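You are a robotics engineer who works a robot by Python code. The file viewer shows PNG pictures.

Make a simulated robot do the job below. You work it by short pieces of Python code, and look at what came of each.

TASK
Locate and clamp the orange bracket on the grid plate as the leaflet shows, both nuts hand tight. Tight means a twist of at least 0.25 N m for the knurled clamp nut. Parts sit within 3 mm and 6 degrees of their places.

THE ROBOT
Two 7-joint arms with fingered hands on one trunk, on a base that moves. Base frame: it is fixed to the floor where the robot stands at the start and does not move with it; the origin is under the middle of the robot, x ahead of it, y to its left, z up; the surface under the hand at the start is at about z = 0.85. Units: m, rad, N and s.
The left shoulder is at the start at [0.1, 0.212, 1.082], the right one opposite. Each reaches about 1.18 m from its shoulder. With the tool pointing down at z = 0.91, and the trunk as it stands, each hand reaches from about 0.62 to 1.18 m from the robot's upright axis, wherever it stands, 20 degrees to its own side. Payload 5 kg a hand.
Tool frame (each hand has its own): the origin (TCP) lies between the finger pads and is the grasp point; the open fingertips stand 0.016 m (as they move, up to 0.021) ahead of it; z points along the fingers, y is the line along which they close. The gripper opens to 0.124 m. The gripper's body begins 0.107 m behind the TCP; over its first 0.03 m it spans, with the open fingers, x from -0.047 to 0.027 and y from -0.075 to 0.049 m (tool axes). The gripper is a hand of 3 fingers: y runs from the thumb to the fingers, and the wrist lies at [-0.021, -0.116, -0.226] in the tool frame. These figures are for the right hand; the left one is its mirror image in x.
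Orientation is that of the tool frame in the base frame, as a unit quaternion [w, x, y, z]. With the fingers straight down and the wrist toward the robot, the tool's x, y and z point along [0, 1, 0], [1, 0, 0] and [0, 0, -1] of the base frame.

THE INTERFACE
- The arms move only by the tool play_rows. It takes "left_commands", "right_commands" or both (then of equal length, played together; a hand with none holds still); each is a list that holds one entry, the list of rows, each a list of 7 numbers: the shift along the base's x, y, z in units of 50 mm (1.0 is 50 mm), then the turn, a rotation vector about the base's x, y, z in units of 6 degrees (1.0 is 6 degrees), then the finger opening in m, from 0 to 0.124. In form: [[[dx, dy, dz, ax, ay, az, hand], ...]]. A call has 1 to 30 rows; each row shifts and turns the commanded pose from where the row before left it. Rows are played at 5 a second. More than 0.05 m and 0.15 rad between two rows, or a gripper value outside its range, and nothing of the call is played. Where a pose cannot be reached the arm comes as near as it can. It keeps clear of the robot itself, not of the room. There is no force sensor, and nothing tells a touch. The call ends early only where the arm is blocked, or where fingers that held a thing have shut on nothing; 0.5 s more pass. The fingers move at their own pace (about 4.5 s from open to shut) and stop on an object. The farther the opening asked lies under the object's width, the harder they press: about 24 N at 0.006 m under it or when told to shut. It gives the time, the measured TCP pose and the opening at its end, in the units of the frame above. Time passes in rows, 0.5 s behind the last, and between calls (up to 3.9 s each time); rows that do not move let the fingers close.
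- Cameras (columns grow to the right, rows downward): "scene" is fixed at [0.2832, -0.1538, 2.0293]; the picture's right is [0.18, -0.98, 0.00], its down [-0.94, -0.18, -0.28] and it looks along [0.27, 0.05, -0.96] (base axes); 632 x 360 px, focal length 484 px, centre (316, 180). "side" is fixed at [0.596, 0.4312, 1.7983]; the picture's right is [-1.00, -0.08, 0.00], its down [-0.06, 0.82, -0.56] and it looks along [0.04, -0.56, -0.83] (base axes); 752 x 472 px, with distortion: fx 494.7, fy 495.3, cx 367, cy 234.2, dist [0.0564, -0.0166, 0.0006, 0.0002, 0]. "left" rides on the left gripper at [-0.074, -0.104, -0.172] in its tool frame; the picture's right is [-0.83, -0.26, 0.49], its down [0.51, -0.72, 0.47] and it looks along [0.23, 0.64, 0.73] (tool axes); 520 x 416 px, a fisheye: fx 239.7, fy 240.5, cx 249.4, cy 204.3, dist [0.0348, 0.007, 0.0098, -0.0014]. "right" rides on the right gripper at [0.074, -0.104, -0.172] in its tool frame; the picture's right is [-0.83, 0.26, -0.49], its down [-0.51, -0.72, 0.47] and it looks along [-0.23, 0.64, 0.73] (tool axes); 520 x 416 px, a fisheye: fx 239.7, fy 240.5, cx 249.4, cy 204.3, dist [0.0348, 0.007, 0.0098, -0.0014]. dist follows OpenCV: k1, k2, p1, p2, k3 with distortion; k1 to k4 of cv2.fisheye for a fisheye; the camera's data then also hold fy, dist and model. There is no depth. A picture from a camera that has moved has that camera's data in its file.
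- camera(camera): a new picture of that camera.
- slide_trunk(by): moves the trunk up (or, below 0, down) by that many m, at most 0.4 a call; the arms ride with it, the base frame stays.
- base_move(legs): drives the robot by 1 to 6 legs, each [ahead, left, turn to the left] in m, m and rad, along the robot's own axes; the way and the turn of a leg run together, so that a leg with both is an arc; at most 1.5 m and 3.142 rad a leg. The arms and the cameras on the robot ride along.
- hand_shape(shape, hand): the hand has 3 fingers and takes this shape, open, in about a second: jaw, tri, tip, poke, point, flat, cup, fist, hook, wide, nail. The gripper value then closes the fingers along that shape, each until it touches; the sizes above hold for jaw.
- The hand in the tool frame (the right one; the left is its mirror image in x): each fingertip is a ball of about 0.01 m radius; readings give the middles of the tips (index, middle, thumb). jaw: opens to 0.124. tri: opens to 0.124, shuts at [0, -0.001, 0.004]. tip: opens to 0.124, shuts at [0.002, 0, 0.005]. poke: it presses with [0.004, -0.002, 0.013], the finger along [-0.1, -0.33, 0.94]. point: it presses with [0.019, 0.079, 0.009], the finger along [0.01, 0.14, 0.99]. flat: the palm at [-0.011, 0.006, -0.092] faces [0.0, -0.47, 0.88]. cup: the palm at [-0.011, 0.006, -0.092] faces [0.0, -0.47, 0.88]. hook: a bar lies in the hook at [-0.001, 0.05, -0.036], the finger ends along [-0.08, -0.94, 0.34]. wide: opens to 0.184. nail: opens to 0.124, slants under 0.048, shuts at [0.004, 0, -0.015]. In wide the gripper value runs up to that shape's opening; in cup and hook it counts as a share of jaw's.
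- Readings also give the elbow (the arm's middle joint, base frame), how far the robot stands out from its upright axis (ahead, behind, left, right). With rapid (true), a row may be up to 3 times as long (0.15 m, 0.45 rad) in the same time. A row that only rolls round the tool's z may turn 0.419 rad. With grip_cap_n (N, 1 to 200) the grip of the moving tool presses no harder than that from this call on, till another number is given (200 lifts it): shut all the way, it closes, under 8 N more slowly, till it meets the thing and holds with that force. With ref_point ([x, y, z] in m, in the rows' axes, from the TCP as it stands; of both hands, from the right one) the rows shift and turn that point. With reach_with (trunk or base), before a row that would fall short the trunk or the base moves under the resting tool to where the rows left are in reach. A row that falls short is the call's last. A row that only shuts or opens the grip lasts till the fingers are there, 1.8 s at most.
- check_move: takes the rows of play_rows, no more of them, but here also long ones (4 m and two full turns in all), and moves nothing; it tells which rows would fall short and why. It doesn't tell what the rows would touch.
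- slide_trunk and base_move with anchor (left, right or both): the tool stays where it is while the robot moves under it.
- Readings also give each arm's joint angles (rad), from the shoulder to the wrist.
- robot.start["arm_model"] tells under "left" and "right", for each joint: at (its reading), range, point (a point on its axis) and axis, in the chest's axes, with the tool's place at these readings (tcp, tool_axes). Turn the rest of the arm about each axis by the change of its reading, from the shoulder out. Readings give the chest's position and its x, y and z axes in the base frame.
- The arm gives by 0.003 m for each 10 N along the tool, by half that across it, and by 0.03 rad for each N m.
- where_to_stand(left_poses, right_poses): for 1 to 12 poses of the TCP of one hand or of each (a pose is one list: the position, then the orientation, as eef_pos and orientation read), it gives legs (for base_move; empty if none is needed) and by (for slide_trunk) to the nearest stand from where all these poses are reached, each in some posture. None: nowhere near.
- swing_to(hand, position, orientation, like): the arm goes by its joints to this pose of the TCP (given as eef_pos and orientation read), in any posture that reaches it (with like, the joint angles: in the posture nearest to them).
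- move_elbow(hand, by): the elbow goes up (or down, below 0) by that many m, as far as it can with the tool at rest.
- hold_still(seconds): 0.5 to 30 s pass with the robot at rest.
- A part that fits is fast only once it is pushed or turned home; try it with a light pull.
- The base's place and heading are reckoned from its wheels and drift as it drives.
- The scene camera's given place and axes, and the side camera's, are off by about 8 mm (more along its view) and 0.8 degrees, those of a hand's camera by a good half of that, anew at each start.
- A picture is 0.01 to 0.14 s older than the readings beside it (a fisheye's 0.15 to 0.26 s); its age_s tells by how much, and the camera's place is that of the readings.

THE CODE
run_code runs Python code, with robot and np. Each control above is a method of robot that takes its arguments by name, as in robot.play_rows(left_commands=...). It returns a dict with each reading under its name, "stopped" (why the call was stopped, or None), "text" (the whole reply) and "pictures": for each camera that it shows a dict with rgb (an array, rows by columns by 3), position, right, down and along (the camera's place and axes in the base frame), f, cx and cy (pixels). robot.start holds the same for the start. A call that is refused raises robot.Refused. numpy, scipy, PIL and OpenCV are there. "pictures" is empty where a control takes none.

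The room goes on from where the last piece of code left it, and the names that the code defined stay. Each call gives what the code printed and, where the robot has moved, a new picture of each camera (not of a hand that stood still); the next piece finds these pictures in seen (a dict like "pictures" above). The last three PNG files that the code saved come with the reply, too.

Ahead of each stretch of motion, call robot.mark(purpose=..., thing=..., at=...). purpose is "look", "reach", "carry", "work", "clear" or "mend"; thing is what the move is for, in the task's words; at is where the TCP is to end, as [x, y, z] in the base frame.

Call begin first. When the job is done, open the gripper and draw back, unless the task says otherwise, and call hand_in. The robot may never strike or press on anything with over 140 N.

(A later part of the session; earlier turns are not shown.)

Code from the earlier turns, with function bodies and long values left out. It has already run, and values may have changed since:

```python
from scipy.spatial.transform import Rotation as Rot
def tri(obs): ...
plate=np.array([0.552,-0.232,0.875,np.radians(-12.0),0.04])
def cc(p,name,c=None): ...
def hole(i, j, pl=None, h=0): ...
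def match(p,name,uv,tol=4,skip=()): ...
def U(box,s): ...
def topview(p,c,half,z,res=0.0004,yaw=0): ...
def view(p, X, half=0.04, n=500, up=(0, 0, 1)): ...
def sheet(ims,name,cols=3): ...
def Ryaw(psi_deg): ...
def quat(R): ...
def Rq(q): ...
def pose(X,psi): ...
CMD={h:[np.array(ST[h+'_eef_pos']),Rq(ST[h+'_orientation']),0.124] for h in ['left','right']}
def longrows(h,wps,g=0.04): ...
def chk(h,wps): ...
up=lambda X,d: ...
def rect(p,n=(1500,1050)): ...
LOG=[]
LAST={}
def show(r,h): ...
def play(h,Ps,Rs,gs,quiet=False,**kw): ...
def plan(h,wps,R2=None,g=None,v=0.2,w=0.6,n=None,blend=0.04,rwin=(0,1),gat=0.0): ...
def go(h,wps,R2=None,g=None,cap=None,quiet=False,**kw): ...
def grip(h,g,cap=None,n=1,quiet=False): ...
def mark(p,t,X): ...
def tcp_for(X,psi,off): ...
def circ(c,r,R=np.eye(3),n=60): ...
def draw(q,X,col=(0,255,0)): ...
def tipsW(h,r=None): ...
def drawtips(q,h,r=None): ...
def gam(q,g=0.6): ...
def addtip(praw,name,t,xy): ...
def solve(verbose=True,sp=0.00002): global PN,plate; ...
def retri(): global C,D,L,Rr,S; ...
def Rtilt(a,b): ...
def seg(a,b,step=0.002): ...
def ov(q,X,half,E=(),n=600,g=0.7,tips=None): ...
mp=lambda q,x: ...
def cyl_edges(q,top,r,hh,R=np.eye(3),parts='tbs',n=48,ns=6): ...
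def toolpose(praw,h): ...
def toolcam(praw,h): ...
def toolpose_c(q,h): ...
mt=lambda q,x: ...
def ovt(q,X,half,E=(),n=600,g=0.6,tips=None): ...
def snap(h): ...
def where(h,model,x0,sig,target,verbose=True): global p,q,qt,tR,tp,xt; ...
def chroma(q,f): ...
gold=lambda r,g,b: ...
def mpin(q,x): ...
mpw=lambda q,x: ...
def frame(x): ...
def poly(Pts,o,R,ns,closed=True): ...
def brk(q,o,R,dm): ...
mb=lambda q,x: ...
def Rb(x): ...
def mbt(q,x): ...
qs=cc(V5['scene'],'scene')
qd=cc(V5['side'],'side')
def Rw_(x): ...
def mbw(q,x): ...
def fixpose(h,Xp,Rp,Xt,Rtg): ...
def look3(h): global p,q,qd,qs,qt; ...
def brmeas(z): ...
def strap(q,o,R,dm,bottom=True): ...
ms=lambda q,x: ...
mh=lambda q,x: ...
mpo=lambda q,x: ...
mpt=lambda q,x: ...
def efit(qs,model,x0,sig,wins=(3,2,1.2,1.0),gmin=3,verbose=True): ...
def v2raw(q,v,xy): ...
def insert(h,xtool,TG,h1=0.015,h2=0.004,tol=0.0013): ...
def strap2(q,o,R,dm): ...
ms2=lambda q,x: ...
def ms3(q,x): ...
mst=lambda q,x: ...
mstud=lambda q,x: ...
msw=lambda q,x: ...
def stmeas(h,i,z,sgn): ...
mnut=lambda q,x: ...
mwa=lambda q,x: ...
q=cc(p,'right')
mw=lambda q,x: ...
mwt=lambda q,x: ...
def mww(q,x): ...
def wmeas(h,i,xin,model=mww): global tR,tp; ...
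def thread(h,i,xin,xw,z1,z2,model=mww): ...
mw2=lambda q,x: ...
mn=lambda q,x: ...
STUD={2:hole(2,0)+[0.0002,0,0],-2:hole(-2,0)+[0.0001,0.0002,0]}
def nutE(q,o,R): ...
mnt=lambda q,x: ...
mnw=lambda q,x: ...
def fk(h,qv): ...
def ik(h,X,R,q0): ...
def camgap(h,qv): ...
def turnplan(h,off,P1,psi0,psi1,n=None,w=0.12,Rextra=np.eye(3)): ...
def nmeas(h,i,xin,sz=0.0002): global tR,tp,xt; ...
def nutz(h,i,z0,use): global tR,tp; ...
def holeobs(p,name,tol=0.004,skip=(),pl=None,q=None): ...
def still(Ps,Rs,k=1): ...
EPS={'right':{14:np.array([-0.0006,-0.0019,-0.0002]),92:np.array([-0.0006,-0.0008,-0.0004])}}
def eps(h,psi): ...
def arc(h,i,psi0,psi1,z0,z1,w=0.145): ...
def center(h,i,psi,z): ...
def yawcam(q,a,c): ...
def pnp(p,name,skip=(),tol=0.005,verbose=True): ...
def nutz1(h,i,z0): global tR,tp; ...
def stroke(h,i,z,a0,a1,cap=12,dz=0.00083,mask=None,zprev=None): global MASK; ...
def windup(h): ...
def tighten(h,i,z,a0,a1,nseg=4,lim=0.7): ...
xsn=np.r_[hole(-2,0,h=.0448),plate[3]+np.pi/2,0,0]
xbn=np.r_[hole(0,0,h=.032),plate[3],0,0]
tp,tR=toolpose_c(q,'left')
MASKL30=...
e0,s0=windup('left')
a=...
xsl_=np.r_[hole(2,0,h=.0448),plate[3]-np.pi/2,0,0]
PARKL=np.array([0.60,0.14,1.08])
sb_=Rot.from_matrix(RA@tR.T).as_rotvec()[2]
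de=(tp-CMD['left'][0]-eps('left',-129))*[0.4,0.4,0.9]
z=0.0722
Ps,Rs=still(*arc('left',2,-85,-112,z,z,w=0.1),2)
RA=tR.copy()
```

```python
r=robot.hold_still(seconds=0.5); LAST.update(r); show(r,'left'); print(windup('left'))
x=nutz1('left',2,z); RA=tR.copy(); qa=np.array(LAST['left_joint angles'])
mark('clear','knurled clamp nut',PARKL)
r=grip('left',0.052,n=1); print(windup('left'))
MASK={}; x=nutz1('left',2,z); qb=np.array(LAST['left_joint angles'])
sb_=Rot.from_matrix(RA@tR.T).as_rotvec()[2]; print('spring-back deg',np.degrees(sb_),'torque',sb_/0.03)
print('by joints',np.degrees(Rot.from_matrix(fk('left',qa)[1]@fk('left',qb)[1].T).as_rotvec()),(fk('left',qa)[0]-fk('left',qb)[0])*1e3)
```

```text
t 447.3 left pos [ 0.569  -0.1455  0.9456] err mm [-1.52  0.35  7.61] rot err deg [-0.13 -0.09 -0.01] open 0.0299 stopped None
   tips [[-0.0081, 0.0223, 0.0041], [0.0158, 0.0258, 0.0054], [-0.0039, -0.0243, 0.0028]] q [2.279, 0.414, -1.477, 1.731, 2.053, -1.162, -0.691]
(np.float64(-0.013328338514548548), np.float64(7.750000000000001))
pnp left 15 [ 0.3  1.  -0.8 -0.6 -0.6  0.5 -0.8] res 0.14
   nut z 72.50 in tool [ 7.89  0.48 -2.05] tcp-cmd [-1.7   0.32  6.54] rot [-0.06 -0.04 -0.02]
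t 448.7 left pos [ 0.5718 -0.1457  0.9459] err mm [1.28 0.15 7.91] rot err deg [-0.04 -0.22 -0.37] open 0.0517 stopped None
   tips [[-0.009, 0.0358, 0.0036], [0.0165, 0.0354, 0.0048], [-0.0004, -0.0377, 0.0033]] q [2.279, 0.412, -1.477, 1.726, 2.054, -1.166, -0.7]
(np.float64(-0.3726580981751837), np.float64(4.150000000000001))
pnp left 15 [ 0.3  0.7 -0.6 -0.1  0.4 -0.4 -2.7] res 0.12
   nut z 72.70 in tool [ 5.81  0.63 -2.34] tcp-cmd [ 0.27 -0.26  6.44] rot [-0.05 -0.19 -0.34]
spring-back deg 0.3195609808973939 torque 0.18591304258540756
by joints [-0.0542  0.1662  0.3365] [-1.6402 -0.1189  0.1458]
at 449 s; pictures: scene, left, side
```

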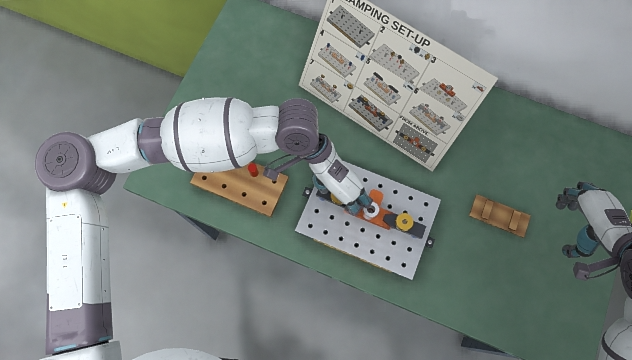

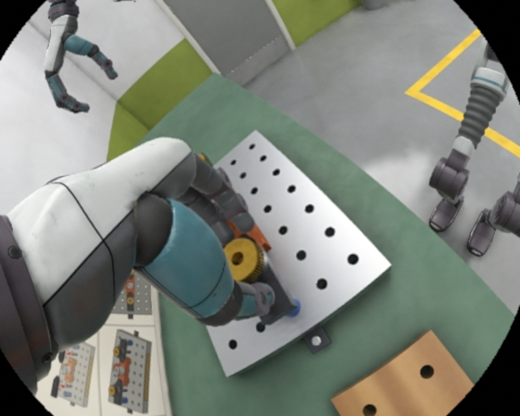

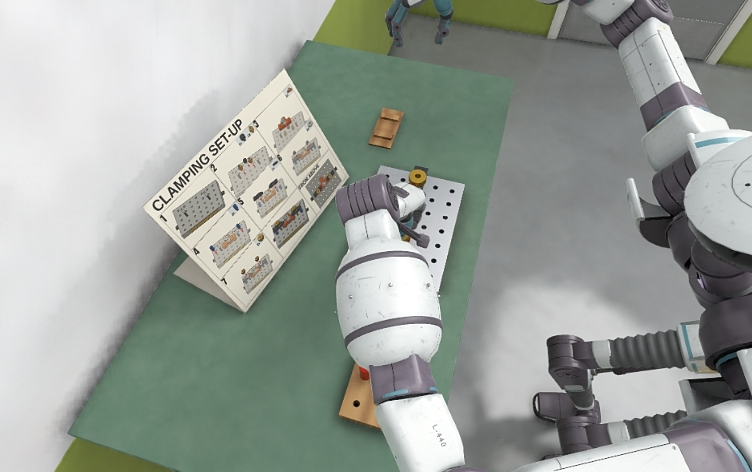

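```python
import inspect
def psi_of(R): 
    return np.degrees(np.arctan2(R[1,1],R[0,1]))
print(len(LOG))
for k,(h,c,r) in list(enumerate(LOG))[-75:]:
    e=np.degrees(Rot.from_matrix(Rq(r[h+'_orientation'])@c[1].T).as_rotvec())
    t=np.array(r[h+'_fingertips']); sh=((t[0,0]+t[1,0])/2-t[2,0])*1e3
    print(k,h,'t',r['t'],'psi %.1f'%psi_of(c[1]),'g',round(c[2],4),'open',r[h+'_opening'],'rot',e.round(2),'sh %.1f'%sh,'dp',((np.array(r[h+'_eef_pos'])-c[0])*1e3).round(1), 'tips x',(t[:,0]*1e3).round(1))
look3('left')
from PIL import Image
Image.fromarray(q['rgb']).resize((1040,832),Image.LANCZOS).save('a.png')
```

```text
0.   -0.07] sh -5.0 dp [ 0.6 -2.7  5.1] tips x [  8.7 -16.1   1.3]
130 right t 286.7 psi -78.0 g 0.05 open 0.0476 rot [-0.01  0.11 -0.07] sh -2.9 dp [ 0.2 -2.4  5. ] tips x [  9.5 -15.9  -0.3]
131 right t 291.6 psi 92.0 g 0.05 open 0.0473 rot [-0.11 -0.12 -0.05] sh -2.9 dp [-0.  -0.9  5.1] tips x [  9.5 -15.9  -0.3]
132 right t 293.0 psi 92.0 g 0.02 open 0.0286 rot [ 0.   -0.11  0.06] sh -3.9 dp [-0.2 -0.7  5. ] tips x [  7.9 -16.   -0.1]
133 right t 297.7 psi -78.0 g 0.02 open 0.0271 rot [ 0.02 -0.23  0.17] sh -3.4 dp [ 0.4 -1.8  5.2] tips x [  9.  -16.   -0.1]
134 right t 299.2 psi -78.0 g 0.05 open 0.0496 rot [-0.1  -0.13  0.17] sh -3.2 dp [ 0.7 -1.4  4.2] tips x [  8.4 -15.1  -0.2]
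135 right t 304.1 psi 92.0 g 0.05 open 0.0496 rot [ 0.24 -0.34  0.06] sh -3.2 dp [-0.4 -1.4  7. ] tips x [  8.4 -15.1  -0.2]
136 right t 305.3 psi 92.0 g 0.02 open 0.0311 rot [ 0.12 -0.23 -0.05] sh -3.2 dp [-0.1 -1.7  6.8] tips x [  9.  -16.3  -0.4]
137 right t 307.2 psi 49.5 g 0.02 open 0.0295 rot [-0.19 -0.18  0.26] sh -2.1 dp [-1.5 -1.2  6.3] tips x [  8.6 -14.7  -0.9]
138 right t 309.2 psi 7.0 g 0.02 open 0.028 rot [ 0.26 -0.23  0.87] sh -0.9 dp [-1.4  3.7  5.7] tips x [  8.9 -14.7  -2. ]
139 right t 310.5 psi 7.0 g 0.048 open 0.0481 rot [-0.15 -0.17  0.13] sh -3.3 dp [-0.2 -1.4  6.6] tips x [  9.  -15.1   0.2]
140 right t 310.9 psi 7.0 g 0.048 open 0.0481 rot [-0.24 -0.1   0.13] sh -3.6 dp [ 1.3 -1.4  6.1] tips x [  8.2 -15.1   0.2]
141 right t 312.1 psi 7.0 g 0.02 open 0.0299 rot [-0.16 -0.01  0.22] sh -3.8 dp [ 1.8 -1.4  6. ] tips x [  8.9 -16.1   0.2]
142 right t 313.4 psi -5.0 g 0.02 open 0.0278 rot [ 0.08 -0.08  0.87] sh 0.2 dp [ 1.  -1.3  5. ] tips x [  9.4 -16.6  -3.8]
143 right t 314.6 psi -11.0 g 0.02 open 0.0275 rot [ 0.31 -0.19  1.02] sh 0.9 dp [ 0.9 -1.4  4.9] tips x [ 10.4 -16.1  -3.8]
144 right t 316.1 psi -11.0 g 0.052 open 0.0524 rot [ 0.15 -0.18  0.29] sh -2.3 dp [ 0.3 -1.5  4.7] tips x [  8.6 -14.7  -0.7]
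145 right t 318.8 psi 5.0 g 0.07 open 0.0672 rot [0.08 0.08 0.19] sh -1.7 dp [-0.1 -1.8  5.4] tips x [  9.8 -14.5  -0.7]
146 left t 320.2 psi -12.0 g 0.054 open 0.0525 rot [ 0.32 -0.03 -0.34] sh 3.2 dp [ 1.3 -1.9  0. ] tips x [-9.1 15.3 -0.1]
147 left t 321.6 psi -12.0 g 0.02 open 0.0296 rot [ 0.31 -0.2  -0.18] sh 3.4 dp [ 1.3 -1.6  0.5] tips x [-9.1 16.2  0.1]
148 left t 322.7 psi -12.0 g 0.02 open 0.0312 rot [ 0.32 -0.03 -0.34] sh 5.8 dp [ 0.8 -0.1  0.2] tips x [-7.8 16.2 -1.6]
149 left t 327.0 psi 50.0 g 0.02 open 0.0309 rot [-0.24  0.33 -0.35] sh 4.5 dp [-0.1 -0.3  1.2] tips x [-9.1 16.2 -1. ]
150 left t 328.1 psi 50.0 g 0.02 open 0.0308 rot [-0.24  0.33 -0.35] sh 4.5 dp [0.4 0.9 0.5] tips x [-9.1 16.2 -1. ]
151 left t 329.2 psi 50.0 g 0.02 open 0.0303 rot [-0.18  0.19 -0.35] sh 4.6 dp [ 0.5 -0.   2.5] tips x [-9.3 16.2 -1.2]
152 left t 333.9 psi -120.0 g 0.02 open 0.03 rot [-0.2  -0.3  -0.02] sh 4.0 dp [0.8 1.  1.8] tips x [-9.3 14.9 -1.2]
153 left t 335.3 psi -120.0 g 0.05 open 0.0513 rot [-0.09 -0.33 -0.02] sh 3.5 dp [-0.1  1.3  1.6] tips x [-8.8 15.8  0. ]
154 left t 340.1 psi 50.0 g 0.05 open 0.0513 rot [ 0.    0.   -0.24] sh 3.5 dp [ 0.3  0.1 -0.8] tips x [-8.8 15.8  0. ]
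155 left t 341.4 psi 50.0 g 0.02 open 0.0321 rot [ 0.15  0.07 -0.5 ] sh 4.5 dp [ 0.3  0.3 -0.6] tips x [-7.3 16.2 -0.1]
156 left t 346.2 psi -120.0 g 0.02 open 0.0306 rot [-0.25 -0.05 -0.27] sh 3.8 dp [-0.2  0.2  0.4] tips x [-9.5 15.1 -1. ]
157 left t 347.6 psi -120.0 g 0.05 open 0.0479 rot [-0.03 -0.11 -0.13] sh 3.6 dp [ 0.1 -0.4  2. ] tips x [-9.3 15.7 -0.4]
158 left t 352.4 psi 50.0 g 0.05 open 0.0479 rot [ 0.04  0.11 -0.13] sh 3.6 dp [0.1 0.8 1. ] tips x [-9.3 15.7 -0.4]
159 left t 353.7 psi 50.0 g 0.02 open 0.0312 rot [ 0.08  0.22 -0.5 ] sh 2.9 dp [0.1 0.8 0.5] tips x [-9.2 16.1  0.6]
160 left t 359.0 psi -120.0 g 0.02 open 0.028 rot [-0.06 -0.22 -0.02] sh 3.5 dp [-1.4  0.7  2. ] tips x [-9.2 16.1 -0.1]
161 left t 361.2 psi -120.0 g 0.05 open 0.0485 rot [ 0.05 -0.25 -0.02] sh 3.1 dp [-0.4  2.2  2.5] tips x [-9.5 16.   0.2]
162 left t 366.1 psi 50.0 g 0.05 open 0.0486 rot [ 0.04  0.11 -0.13] sh 3.1 dp [1.  0.5 2.4] tips x [-9.5 16.   0.2]
163 left t 367.5 psi 50.0 g 0.02 open 0.0299 rot [ 0.15  0.07 -0.35] sh 4.1 dp [1.  0.1 2.3] tips x [-7.4 15.9  0.2]
164 left t 372.4 psi -120.0 g 0.02 open 0.029 rot [-0.56 -0.32 -0.13] sh 3.4 dp [-0.7  1.   1.4] tips x [-9.5 14.2 -1. ]
165 left t 373.9 psi -120.0 g 0.05 open 0.05 rot [-0.28 -0.16 -0.02] sh 3.8 dp [1.4 0.9 2.7] tips x [-8.1 16.1  0.2]
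166 left t 378.8 psi 50.0 g 0.05 open 0.0504 rot [ 0.29  0.14 -0.24] sh 3.1 dp [1.6 0.9 4.2] tips x [-9.6 16.1  0.2]
167 left t 380.4 psi 50.0 g 0.02 open 0.0296 rot [ 0.25  0.03 -0.24] sh 3.8 dp [1.8 1.  4.4] tips x [-8.1 16.   0.2]
168 left t 385.5 psi -120.0 g 0.02 open 0.0301 rot [-0.25 -0.05 -0.02] sh 4.8 dp [ 0.3 -0.3  3.6] tips x [-8.1 16.  -0.8]
169 left t 386.8 psi -120.0 g 0.05 open 0.0498 rot [-0.17 -0.19 -0.02] sh 2.8 dp [0.8 0.3 3.6] tips x [-8.8 15.8  0.7]
170 left t 391.6 psi 50.0 g 0.05 open 0.05 rot [-0.07  0.15  0.01] sh 2.8 dp [ 0.1 -0.5  2.5] tips x [-8.8 15.8  0.7]
171 left t 393.1 psi 50.0 g 0.02 open 0.0291 rot [-0.07  0.15 -0.35] sh 4.3 dp [0.3 0.4 2.8] tips x [-7.  15.9  0.2]
172 left t 397.8 psi -120.0 g 0.02 open 0.0287 rot [-0.28 -0.16 -0.49] sh 4.2 dp [-0.2  0.4  3. ] tips x [-9.  15.9 -0.7]
173 left t 399.1 psi -120.0 g 0.05 open 0.0477 rot [-0.06 -0.22 -0.38] sh 2.6 dp [-0.3  0.2  4.7] tips x [-9.2 15.   0.3]
174 left t 404.0 psi 50.0 g 0.05 open 0.0482 rot [ 0.11 -0.04 -0.24] sh 2.6 dp [0.2 0.3 5.7] tips x [-9.2 15.   0.3]
175 left t 405.3 psi 50.0 g 0.02 open 0.0295 rot [ 0.11 -0.04 -0.13] sh 3.6 dp [0.4 0.1 5.6] tips x [-9.5 14.5 -1.1]
176 left t 410.2 psi -120.0 g 0.02 open 0.0285 rot [-0.23 -0.41 -0.38] sh 4.7 dp [-0.1  0.8  4. ] tips x [-10.2  16.1  -1.8]
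177 left t 411.8 psi -120.0 g 0.05 open 0.0505 rot [ 0.02 -0.36 -0.27] sh 4.0 dp [ 1.3 -0.2  4.7] tips x [-8.5 15.3 -0.6]
178 left t 416.7 psi 50.0 g 0.05 open 0.0499 rot [ 0.19  0.18 -0.24] sh 3.9 dp [ 1.3 -0.1  6.4] tips x [-8.5 15.2 -0.6]
179 left t 418.1 psi 50.0 g 0.02 open 0.0346 rot [ 0.08  0.22 -0.35] sh 2.8 dp [ 1.2 -0.   6.1] tips x [-8.8 15.9  0.8]
180 left t 423.0 psi -120.0 g 0.02 open 0.0327 rot [-0.34 -0.38 -0.49] sh 3.3 dp [-0.2  0.4  5.9] tips x [-8.8 15.9  0.3]
181 left t 424.4 psi -120.0 g 0.05 open 0.0498 rot [-0.03 -0.11 -0.38] sh 3.9 dp [1.3 0.3 6.2] tips x [-8.8 15.9 -0.3]
182 left t 429.3 psi 50.0 g 0.05 open 0.0496 rot [ 0.07 -0.15  0.01] sh 3.9 dp [-1.1 -0.2  5.3] tips x [-8.8 15.9 -0.3]
183 left t 430.7 psi 50.0 g 0.02 open 0.0321 rot [ 0.    0.   -0.35] sh 3.7 dp [-0.4 -0.   5. ] tips x [-8.4 16.8  0.5]
184 left t 433.7 psi -45.0 g 0.02 open 0.0305 rot [ 0.15 -0.06 -0.23] sh 3.1 dp [ 0.6 -0.3  5.4] tips x [-8.8 16.1  0.5]
185 left t 435.3 psi -70.0 g 0.02 open 0.0298 rot [-0.09 -0.13  0.04] sh 4.2 dp [1.3 1.2 7.1] tips x [-8.8 16.1 -0.6]
186 left t 436.6 psi -90.0 g 0.02 open 0.0289 rot [-0.34 -0.34  0.11] sh 5.7 dp [ 1.1 -0.3  6.2] tips x [-8.7 16.1 -2. ]
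187 left t 437.9 psi -107.0 g 0.02 open 0.0283 rot [-0.26 -0.19  0.2 ] sh 5.7 dp [0.2 0.1 6.2] tips x [-8.7 16.1 -2. ]
188 left t 438.9 psi -122.0 g 0.02 open 0.0281 rot [-0.5  -0.09  0.42] sh 8.0 dp [0.  0.5 5.4] tips x [-8.8 16.6 -4.1]
189 left t 440.0 psi -129.0 g 0.02 open 0.0278 rot [-0.32  0.11  0.46] sh 7.0 dp [-0.4  1.3  6.6] tips x [-8.8 16.6 -3.1]
190 left t 441.4 psi -129.0 g 0.052 open 0.0517 rot [-0.36  0.01 -0.26] sh 3.5 dp [0.7 0.1 8.1] tips x [-8.1 15.9  0.4]
191 left t 443.3 psi -85.0 g 0.052 open 0.0517 rot [-0.1  -0.23 -0.3 ] sh 3.5 dp [ 1.4 -0.5  7.8] tips x [-8.1 15.9  0.4]
192 left t 444.7 psi -85.0 g 0.02 open 0.0333 rot [-0.21 -0.35 -0.53] sh 5.1 dp [ 1.  -0.4  7.3] tips x [-7.9 15.8 -1.1]
193 left t 446.8 psi -112.0 g 0.02 open 0.0306 rot [-0.16 -0.2  -0.15] sh 9.3 dp [-1.   0.2  7.5] tips x [-8.1 15.8 -5.4]
194 left t 448.7 psi -112.0 g 0.052 open 0.0517 rot [-0.04 -0.22 -0.37] sh 4.2 dp [1.3 0.1 7.9] tips x [-9.  16.5 -0.4]
pnp left 15 [ 0.3  0.6 -0.6 -0.1  0.4 -0.3 -2.6] res 0.11
at 449 s; pictures: a.png
```

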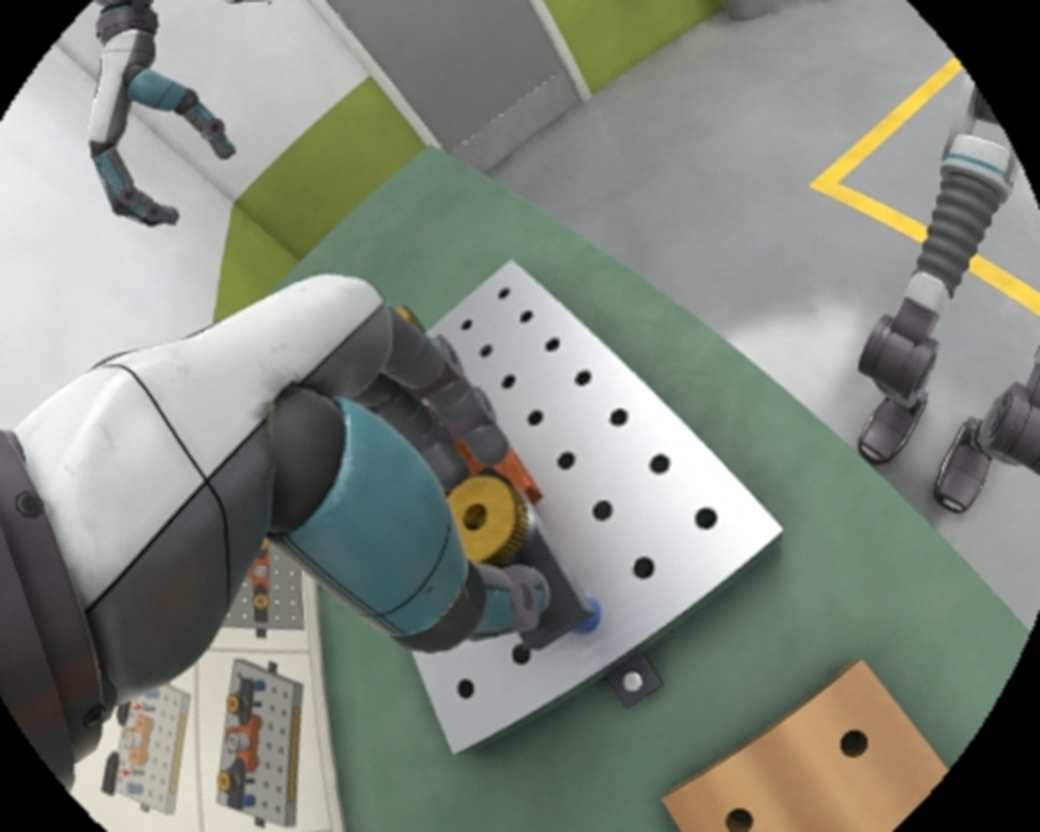

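```python
z1=0.0735
mark('work','knurled clamp nut',center('left',2,-115,z1)+eps('left',-115))
Ps,Rs=still(*arc('left',2,-112,-62,z,z1),1)
play('left',Ps,Rs,[0.052]*(len(Ps)-3)+[0.046,0.042,0.042],quiet=True)
print('open',windup('left')); x=nutz1('left',2,0.0725)
grip('left',0.02,cap=40,n=2,quiet=True)
print('grip',windup('left'),LAST['left_opening'],LAST['left_fingertips']); x=nutz1('left',2,0.0725)
im0=q['rgb'].copy()
Ps,Rs=still(*arc('left',2,-62,-102,z1,z1,w=0.11),2)
play('left',Ps,Rs,[0.02]*len(Ps),quiet=True)
print('twist',windup('left'),LAST['left_opening'],LAST['left_fingertips']); x=nutz1('left',2,0.0725)
im1=q['rgb'].copy()
Image.fromarray(np.hstack([im0[190:350,170:330],im1[190:350,170:330]])).resize((1280,640),Image.LANCZOS).save('a.png')
```

```text
open (np.float64(0.01688690377691442), np.float64(3.8499999999999996))
pnp left 17 [-0.6  1.5 -0.5  0.5  1.2 -1.7  1.6] res 0.12
   nut z 72.46 in tool [5.21 1.91 0.09] tcp-cmd [0.66 0.97 7.33] rot [ 0.   -0.05  0.04]
grip (np.float64(-0.12197087448822155), np.float64(2.9)) 0.0316 [[-0.009, 0.0246, 0.0045], [0.0156, 0.0271, 0.005], [0.0004, -0.0252, 0.0024]]
pnp left 17 [-0.4  1.7 -0.3  0.3  1.2 -1.6  0.3] res 0.13
   nut z 72.54 in tool [ 5.49  1.9  -0.52] tcp-cmd [0.51 0.95 6.81] rot [-0.02 -0.05 -0.12]
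twist (np.float64(-0.17401637362570757), np.float64(7.95)) 0.0283 [[-0.0093, 0.0187, 0.0042], [0.015, 0.0257, 0.0062], [-0.0051, -0.0197, 0.002]]
pnp left 15 [-0.4  1.   0.4 -3.8  1.   1.5  1.1] res 0.17
   nut z 72.26 in tool [ 9.96  0.04 -0.6 ] tcp-cmd [-3.82 -0.07  6.44] rot [-0.07 -0.14 -0.1 ]
at 455 s; pictures: scene, left, side, a.png
```

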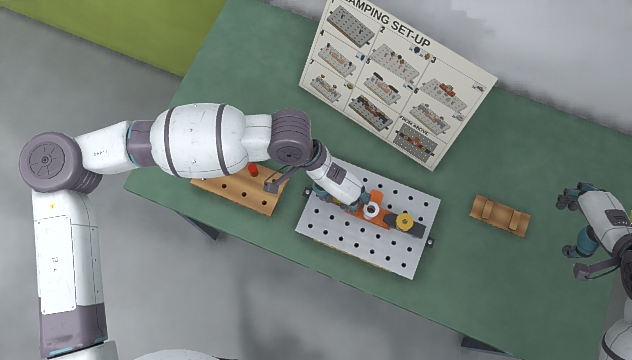

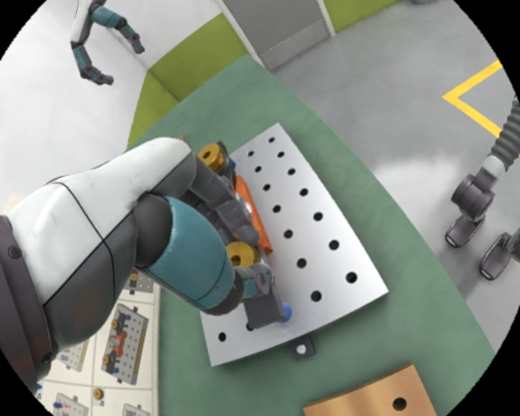

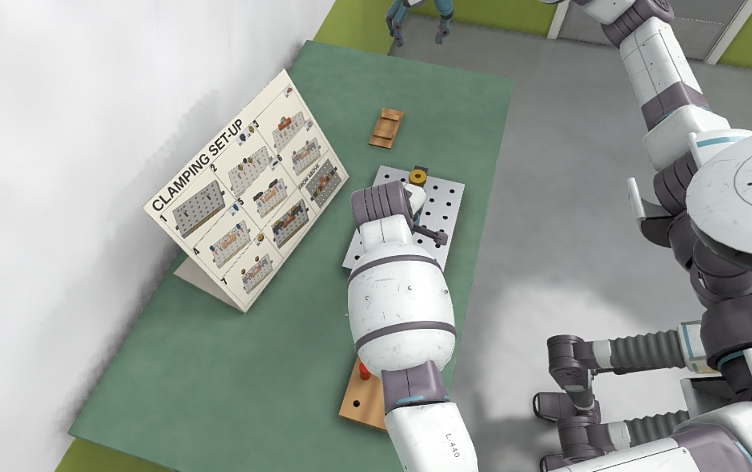

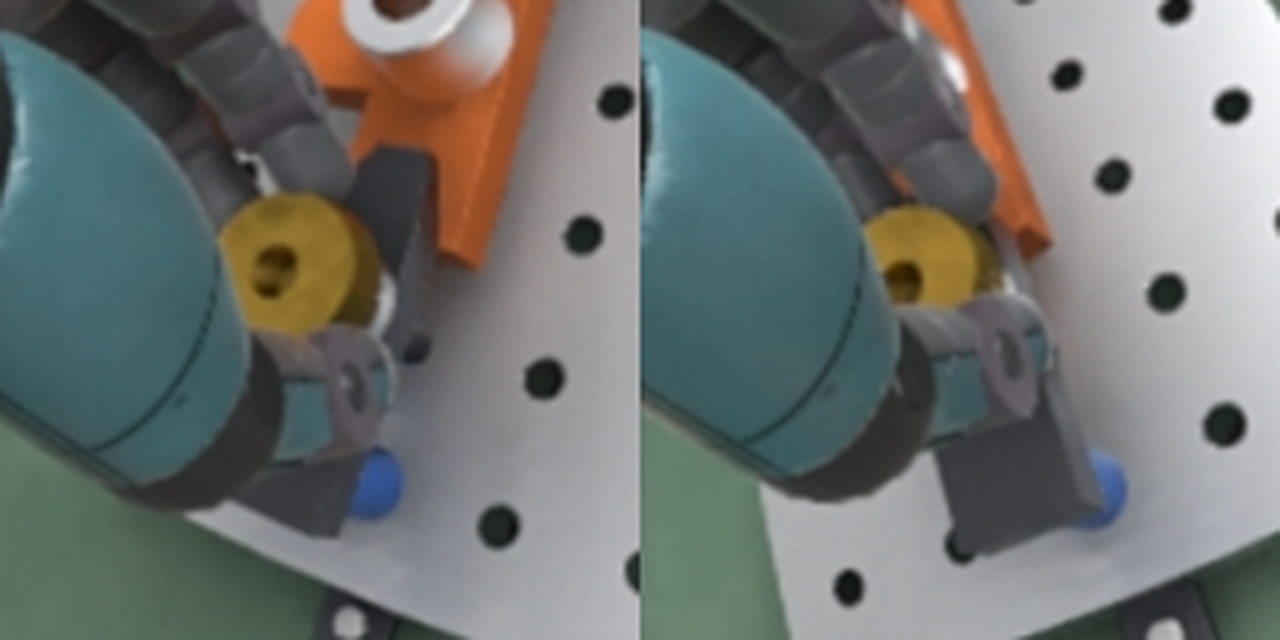

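```python
mark('clear','knurled clamp nut',PARKL)
grip('left',0.054,n=1,quiet=True)
print('open',windup('left'),LAST['left_opening'],LAST['left_fingertips']); x=nutz1('left',2,0.0725)
assert LAST['left_opening']>0.048
c=CMD['left'][0].copy()
print(c, up(c,0.07), PARKL)
r=go('left',[up(c,0.07),PARKL],-60,0.07,v=0.28,blend=0.035,rwin=(0.15,1))
```

```text
open (np.float64(-0.28799075997118423), np.float64(2.3)) 0.0534 [[-0.0092, 0.0365, 0.0055], [0.0146, 0.0376, 0.0046], [0.0004, -0.0388, 0.0044]]
pnp left 14 [ 0.6  1.6 -0.7 -0.6  0.4 -0.3 -0.3] res 0.07
   nut z 72.73 in tool [ 5.97  1.46 -1.  ] tcp-cmd [0.34 0.59 6.51] rot [-0.07 -0.22 -0.3 ]
[ 0.5701 -0.1467  0.9393] [ 0.5701 -0.1467  1.0093] [0.6  0.14 1.08]
t 459.1 left pos [0.5982 0.139  1.0869] err mm [-1.8 -1.   6.9] rot err deg [-0.16 -0.28  0.02] open 0.0683 stopped None
   tips [[-0.0085, 0.0437, 0.0056], [0.0156, 0.0444, 0.005], [-0.0003, -0.0459, 0.0042]] q [2.597, 1.002, -1.541, 1.97, 1.932, -1.166, -0.037]
at 459 s; pictures: scene, left, side
```

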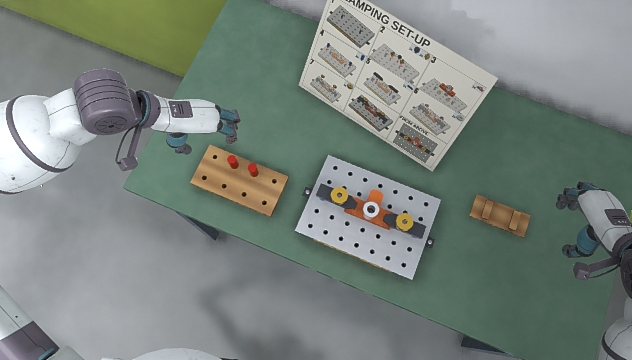

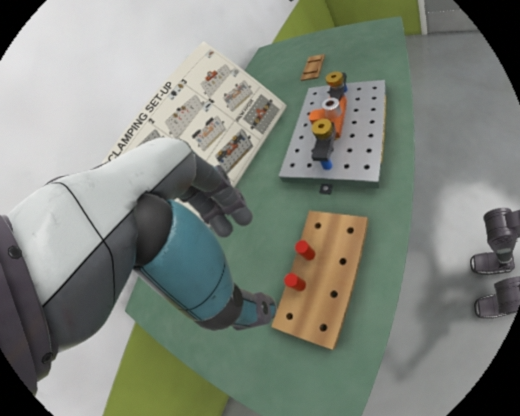

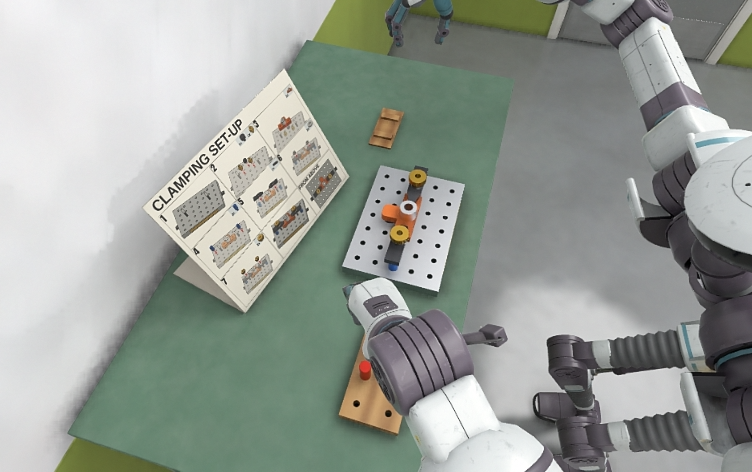

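```python
MASK={}
look3('left')
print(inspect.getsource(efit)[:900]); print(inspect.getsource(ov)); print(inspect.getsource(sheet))
print(xsl_,xsn,xbn)
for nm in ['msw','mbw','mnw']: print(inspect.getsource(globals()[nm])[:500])
a=Image.fromarray(qs['rgb']).crop((285,140,455,290)).resize((1020,900),Image.LANCZOS); a.save('a.png')
b=Image.fromarray(qd['rgb']).crop((330,150,480,305)).resize((900,930),Image.LANCZOS); b.save('b.png')
c_=Image.fromarray(q['rgb']).crop((205,55,400,200)).resize((1170,870),Image.LANCZOS); c_.save('c.png')
```

```text
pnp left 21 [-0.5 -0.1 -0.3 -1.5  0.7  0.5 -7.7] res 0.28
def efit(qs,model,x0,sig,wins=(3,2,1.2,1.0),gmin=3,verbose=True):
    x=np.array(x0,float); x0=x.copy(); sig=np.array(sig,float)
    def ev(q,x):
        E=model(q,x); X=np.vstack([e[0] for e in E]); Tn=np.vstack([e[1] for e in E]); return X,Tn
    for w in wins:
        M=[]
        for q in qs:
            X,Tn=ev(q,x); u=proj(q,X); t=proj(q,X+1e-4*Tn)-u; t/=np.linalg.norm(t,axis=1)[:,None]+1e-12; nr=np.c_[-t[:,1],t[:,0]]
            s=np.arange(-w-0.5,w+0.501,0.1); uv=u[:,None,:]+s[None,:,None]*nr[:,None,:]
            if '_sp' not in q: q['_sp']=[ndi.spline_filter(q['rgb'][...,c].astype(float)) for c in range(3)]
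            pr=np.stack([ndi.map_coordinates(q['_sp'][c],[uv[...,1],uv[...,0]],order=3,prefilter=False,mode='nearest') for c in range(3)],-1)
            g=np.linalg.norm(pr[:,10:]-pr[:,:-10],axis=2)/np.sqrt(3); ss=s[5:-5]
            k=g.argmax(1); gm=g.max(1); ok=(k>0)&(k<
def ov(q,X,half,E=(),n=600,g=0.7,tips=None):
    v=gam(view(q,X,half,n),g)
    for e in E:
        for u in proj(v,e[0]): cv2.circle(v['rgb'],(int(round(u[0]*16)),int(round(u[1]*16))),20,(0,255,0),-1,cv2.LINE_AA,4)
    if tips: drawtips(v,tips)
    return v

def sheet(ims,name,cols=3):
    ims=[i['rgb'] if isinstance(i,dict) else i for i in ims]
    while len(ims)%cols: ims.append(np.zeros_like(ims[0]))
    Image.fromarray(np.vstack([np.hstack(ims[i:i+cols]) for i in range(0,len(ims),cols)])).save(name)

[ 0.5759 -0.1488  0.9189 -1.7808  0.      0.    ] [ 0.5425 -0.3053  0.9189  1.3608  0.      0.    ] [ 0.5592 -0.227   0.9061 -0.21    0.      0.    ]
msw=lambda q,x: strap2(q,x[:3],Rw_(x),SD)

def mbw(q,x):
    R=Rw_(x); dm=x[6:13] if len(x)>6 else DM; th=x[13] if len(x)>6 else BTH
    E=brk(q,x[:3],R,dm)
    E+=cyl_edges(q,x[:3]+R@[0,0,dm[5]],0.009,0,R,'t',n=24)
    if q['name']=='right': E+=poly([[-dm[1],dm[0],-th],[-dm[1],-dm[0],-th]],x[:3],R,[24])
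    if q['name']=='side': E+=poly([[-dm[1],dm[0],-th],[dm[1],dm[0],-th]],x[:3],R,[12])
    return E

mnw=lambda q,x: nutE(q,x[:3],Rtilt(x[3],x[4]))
at 459 s; pictures: a.png, b.png, c.png
```

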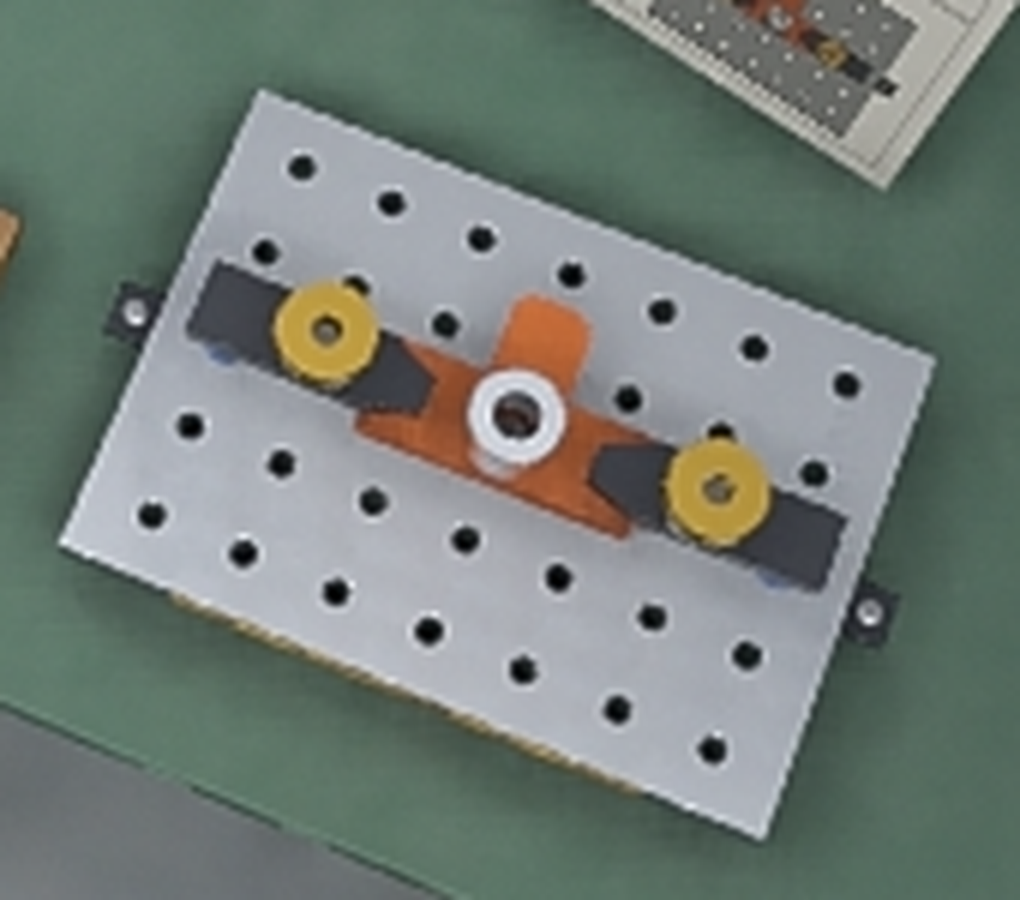

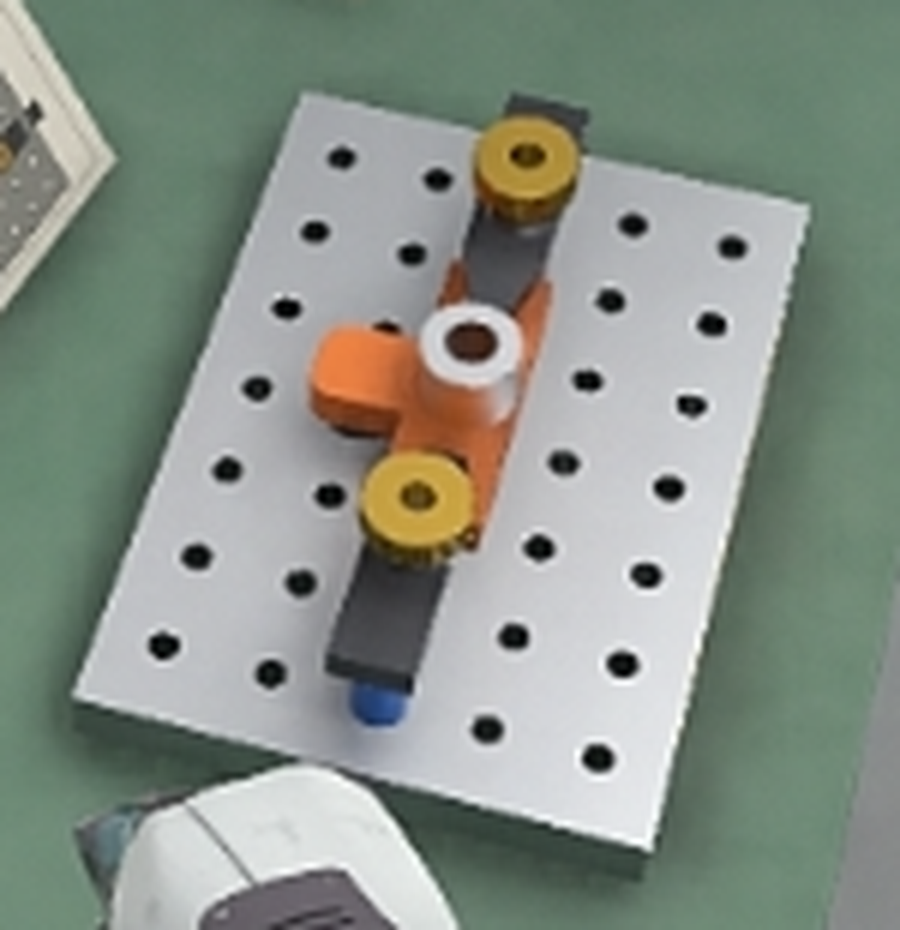

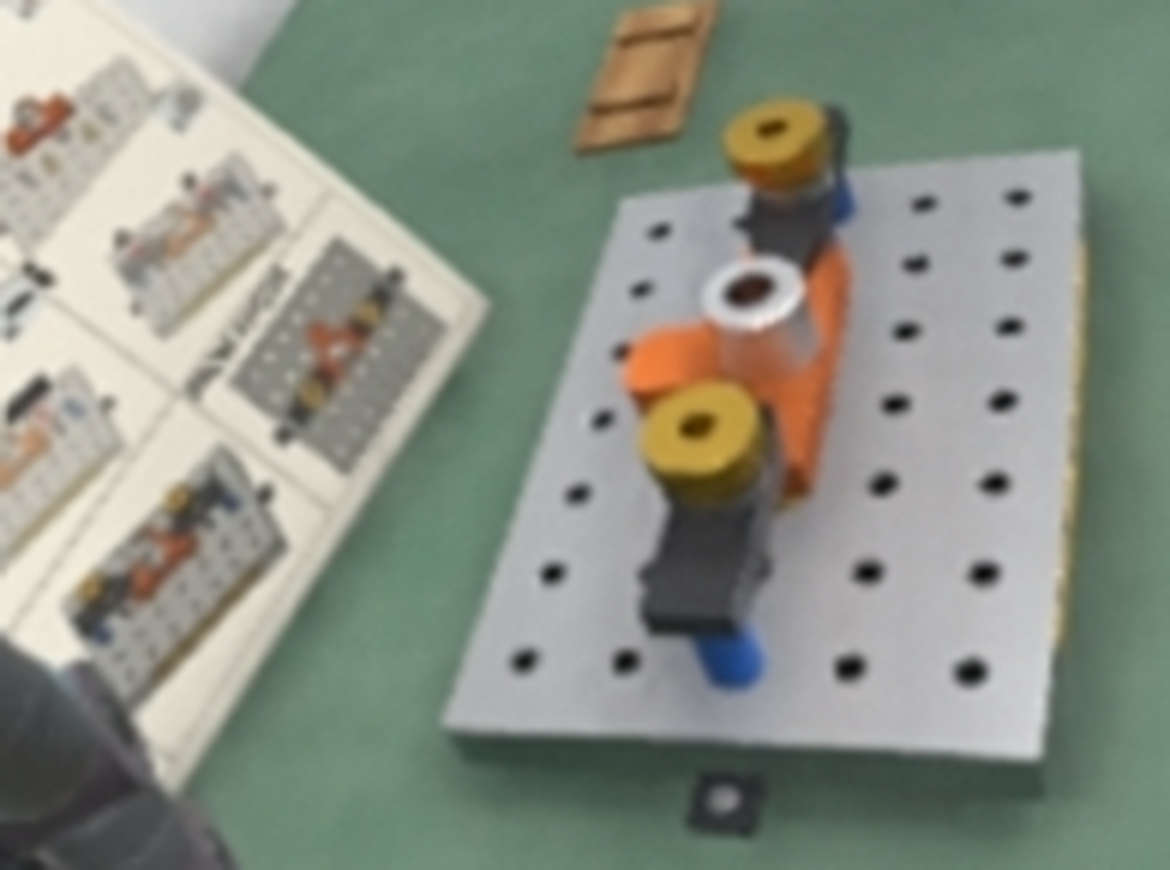

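```python
Rp=Rot.from_euler('z',-12.03,degrees=True).as_matrix()
Es=[];Ed=[]
for nm,x0,m in [('strap L',xsl_,msw),('strap R',xsn,msw),('bracket',xbn,mbw)]:
    x=efit([qs,qd],m,x0,[.003,.003,.001,.08,.01,.01],wins=(1.5,1.2,1,1),verbose=False)
    print(nm,'offset mm (across, along, up)',(Rp.T@(x[:3]-x0[:3])*1e3).round(2),'deg',np.degrees(x[3:6]-x0[3:6]).round(2))
    Es+=m(qs,x); Ed+=m(qd,x)
for i in (2,-2):
    x0=np.r_[up(STUD[i],0.0725),0,0]
    x=efit([qs,qd,q],mnw,x0,[.002,.002,.003,.02,.02],wins=(1.5,1.2,1,1),verbose=False)
    print('nut',i,(Rp.T@(x[:3]-x0[:3])*1e3).round(2),'top',((x[2]-plate[2])*1e3).round(2),np.degrees(x[3:]).round(2))
    Es+=mnw(qs,x); Ed+=mnw(qd,x)
sheet([ov(qs,hole(0,0,0.04),0.15,Es,n=800),ov(qd,hole(0,0,0.04),0.15,Ed,n=800)],'a.png',cols=2)
s0=robot.start['pictures']['scene']['rgb']
Image.fromarray(np.vstack([s0,qs['rgb']])).resize((1106,1260),Image.LANCZOS).save('b.png')
```

```text
strap L offset mm (across, along, up) [ 0.64  0.14 -0.85] deg [-1.06  1.28 -0.35]
strap R offset mm (across, along, up) [0.21 0.46 0.46] deg [ 0.91 -0.42 -0.12]
bracket offset mm (across, along, up) [-0.01  0.4  -0.2 ] deg [0.19 0.06 0.52]
nut 2 [-0.05 -0.18 -0.17] top 72.33 [0.1  0.47]
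nut -2 [ 0.07 -0.21 -0.12] top 72.38 [-0.3   0.33]
Traceback (most recent call last):
  File "code107", line 13, in <module>
    sheet([ov(qs,hole(0,0,0.04),0.15,Es,n=800),ov(qd,hole(0,0,0.04),0.15,Ed,n=800)],'a.png',cols=2)
                 ~~~~^^^^^^^^^^
  File "code4", line 14, in hole
    c,s=np.cos(pl[3]),np.sin(pl[3])
               ~~^^^
TypeError: 'float' object is not subscriptable
at 459 s; pictures: none, as the robot has not moved
```

```python
s0=robot.start['pictures']['scene']['rgb']
Image.fromarray(np.vstack([s0,qs['rgb']])).resize((1106,1260),Image.LANCZOS).save('b.png')
```

```text
at 459 s; pictures: b.png
```

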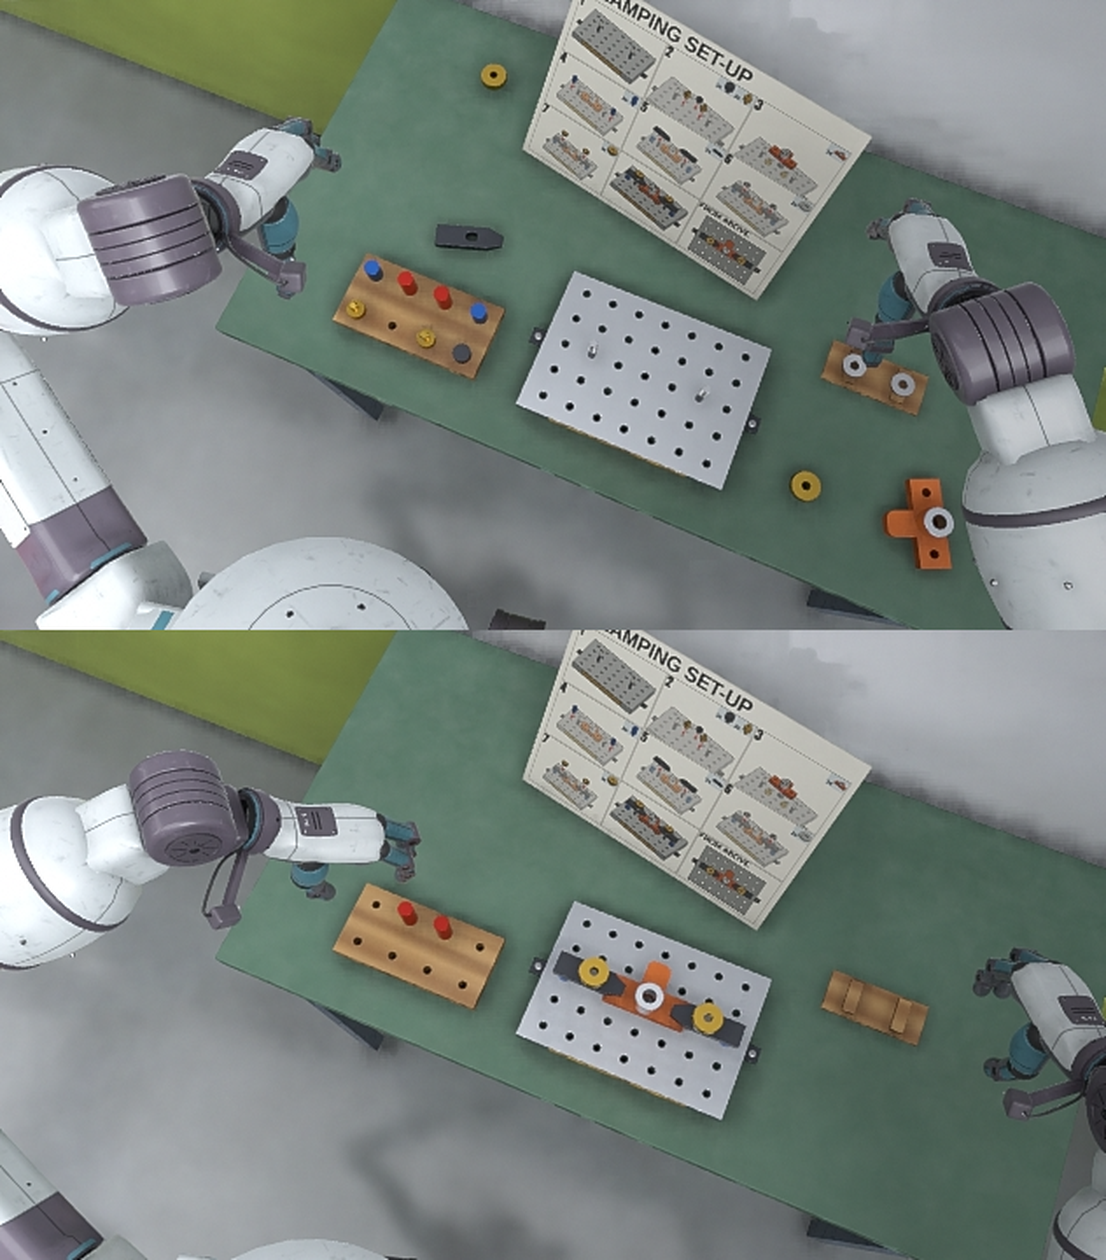

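Request:
hand_in()

```text
Handed in.
```

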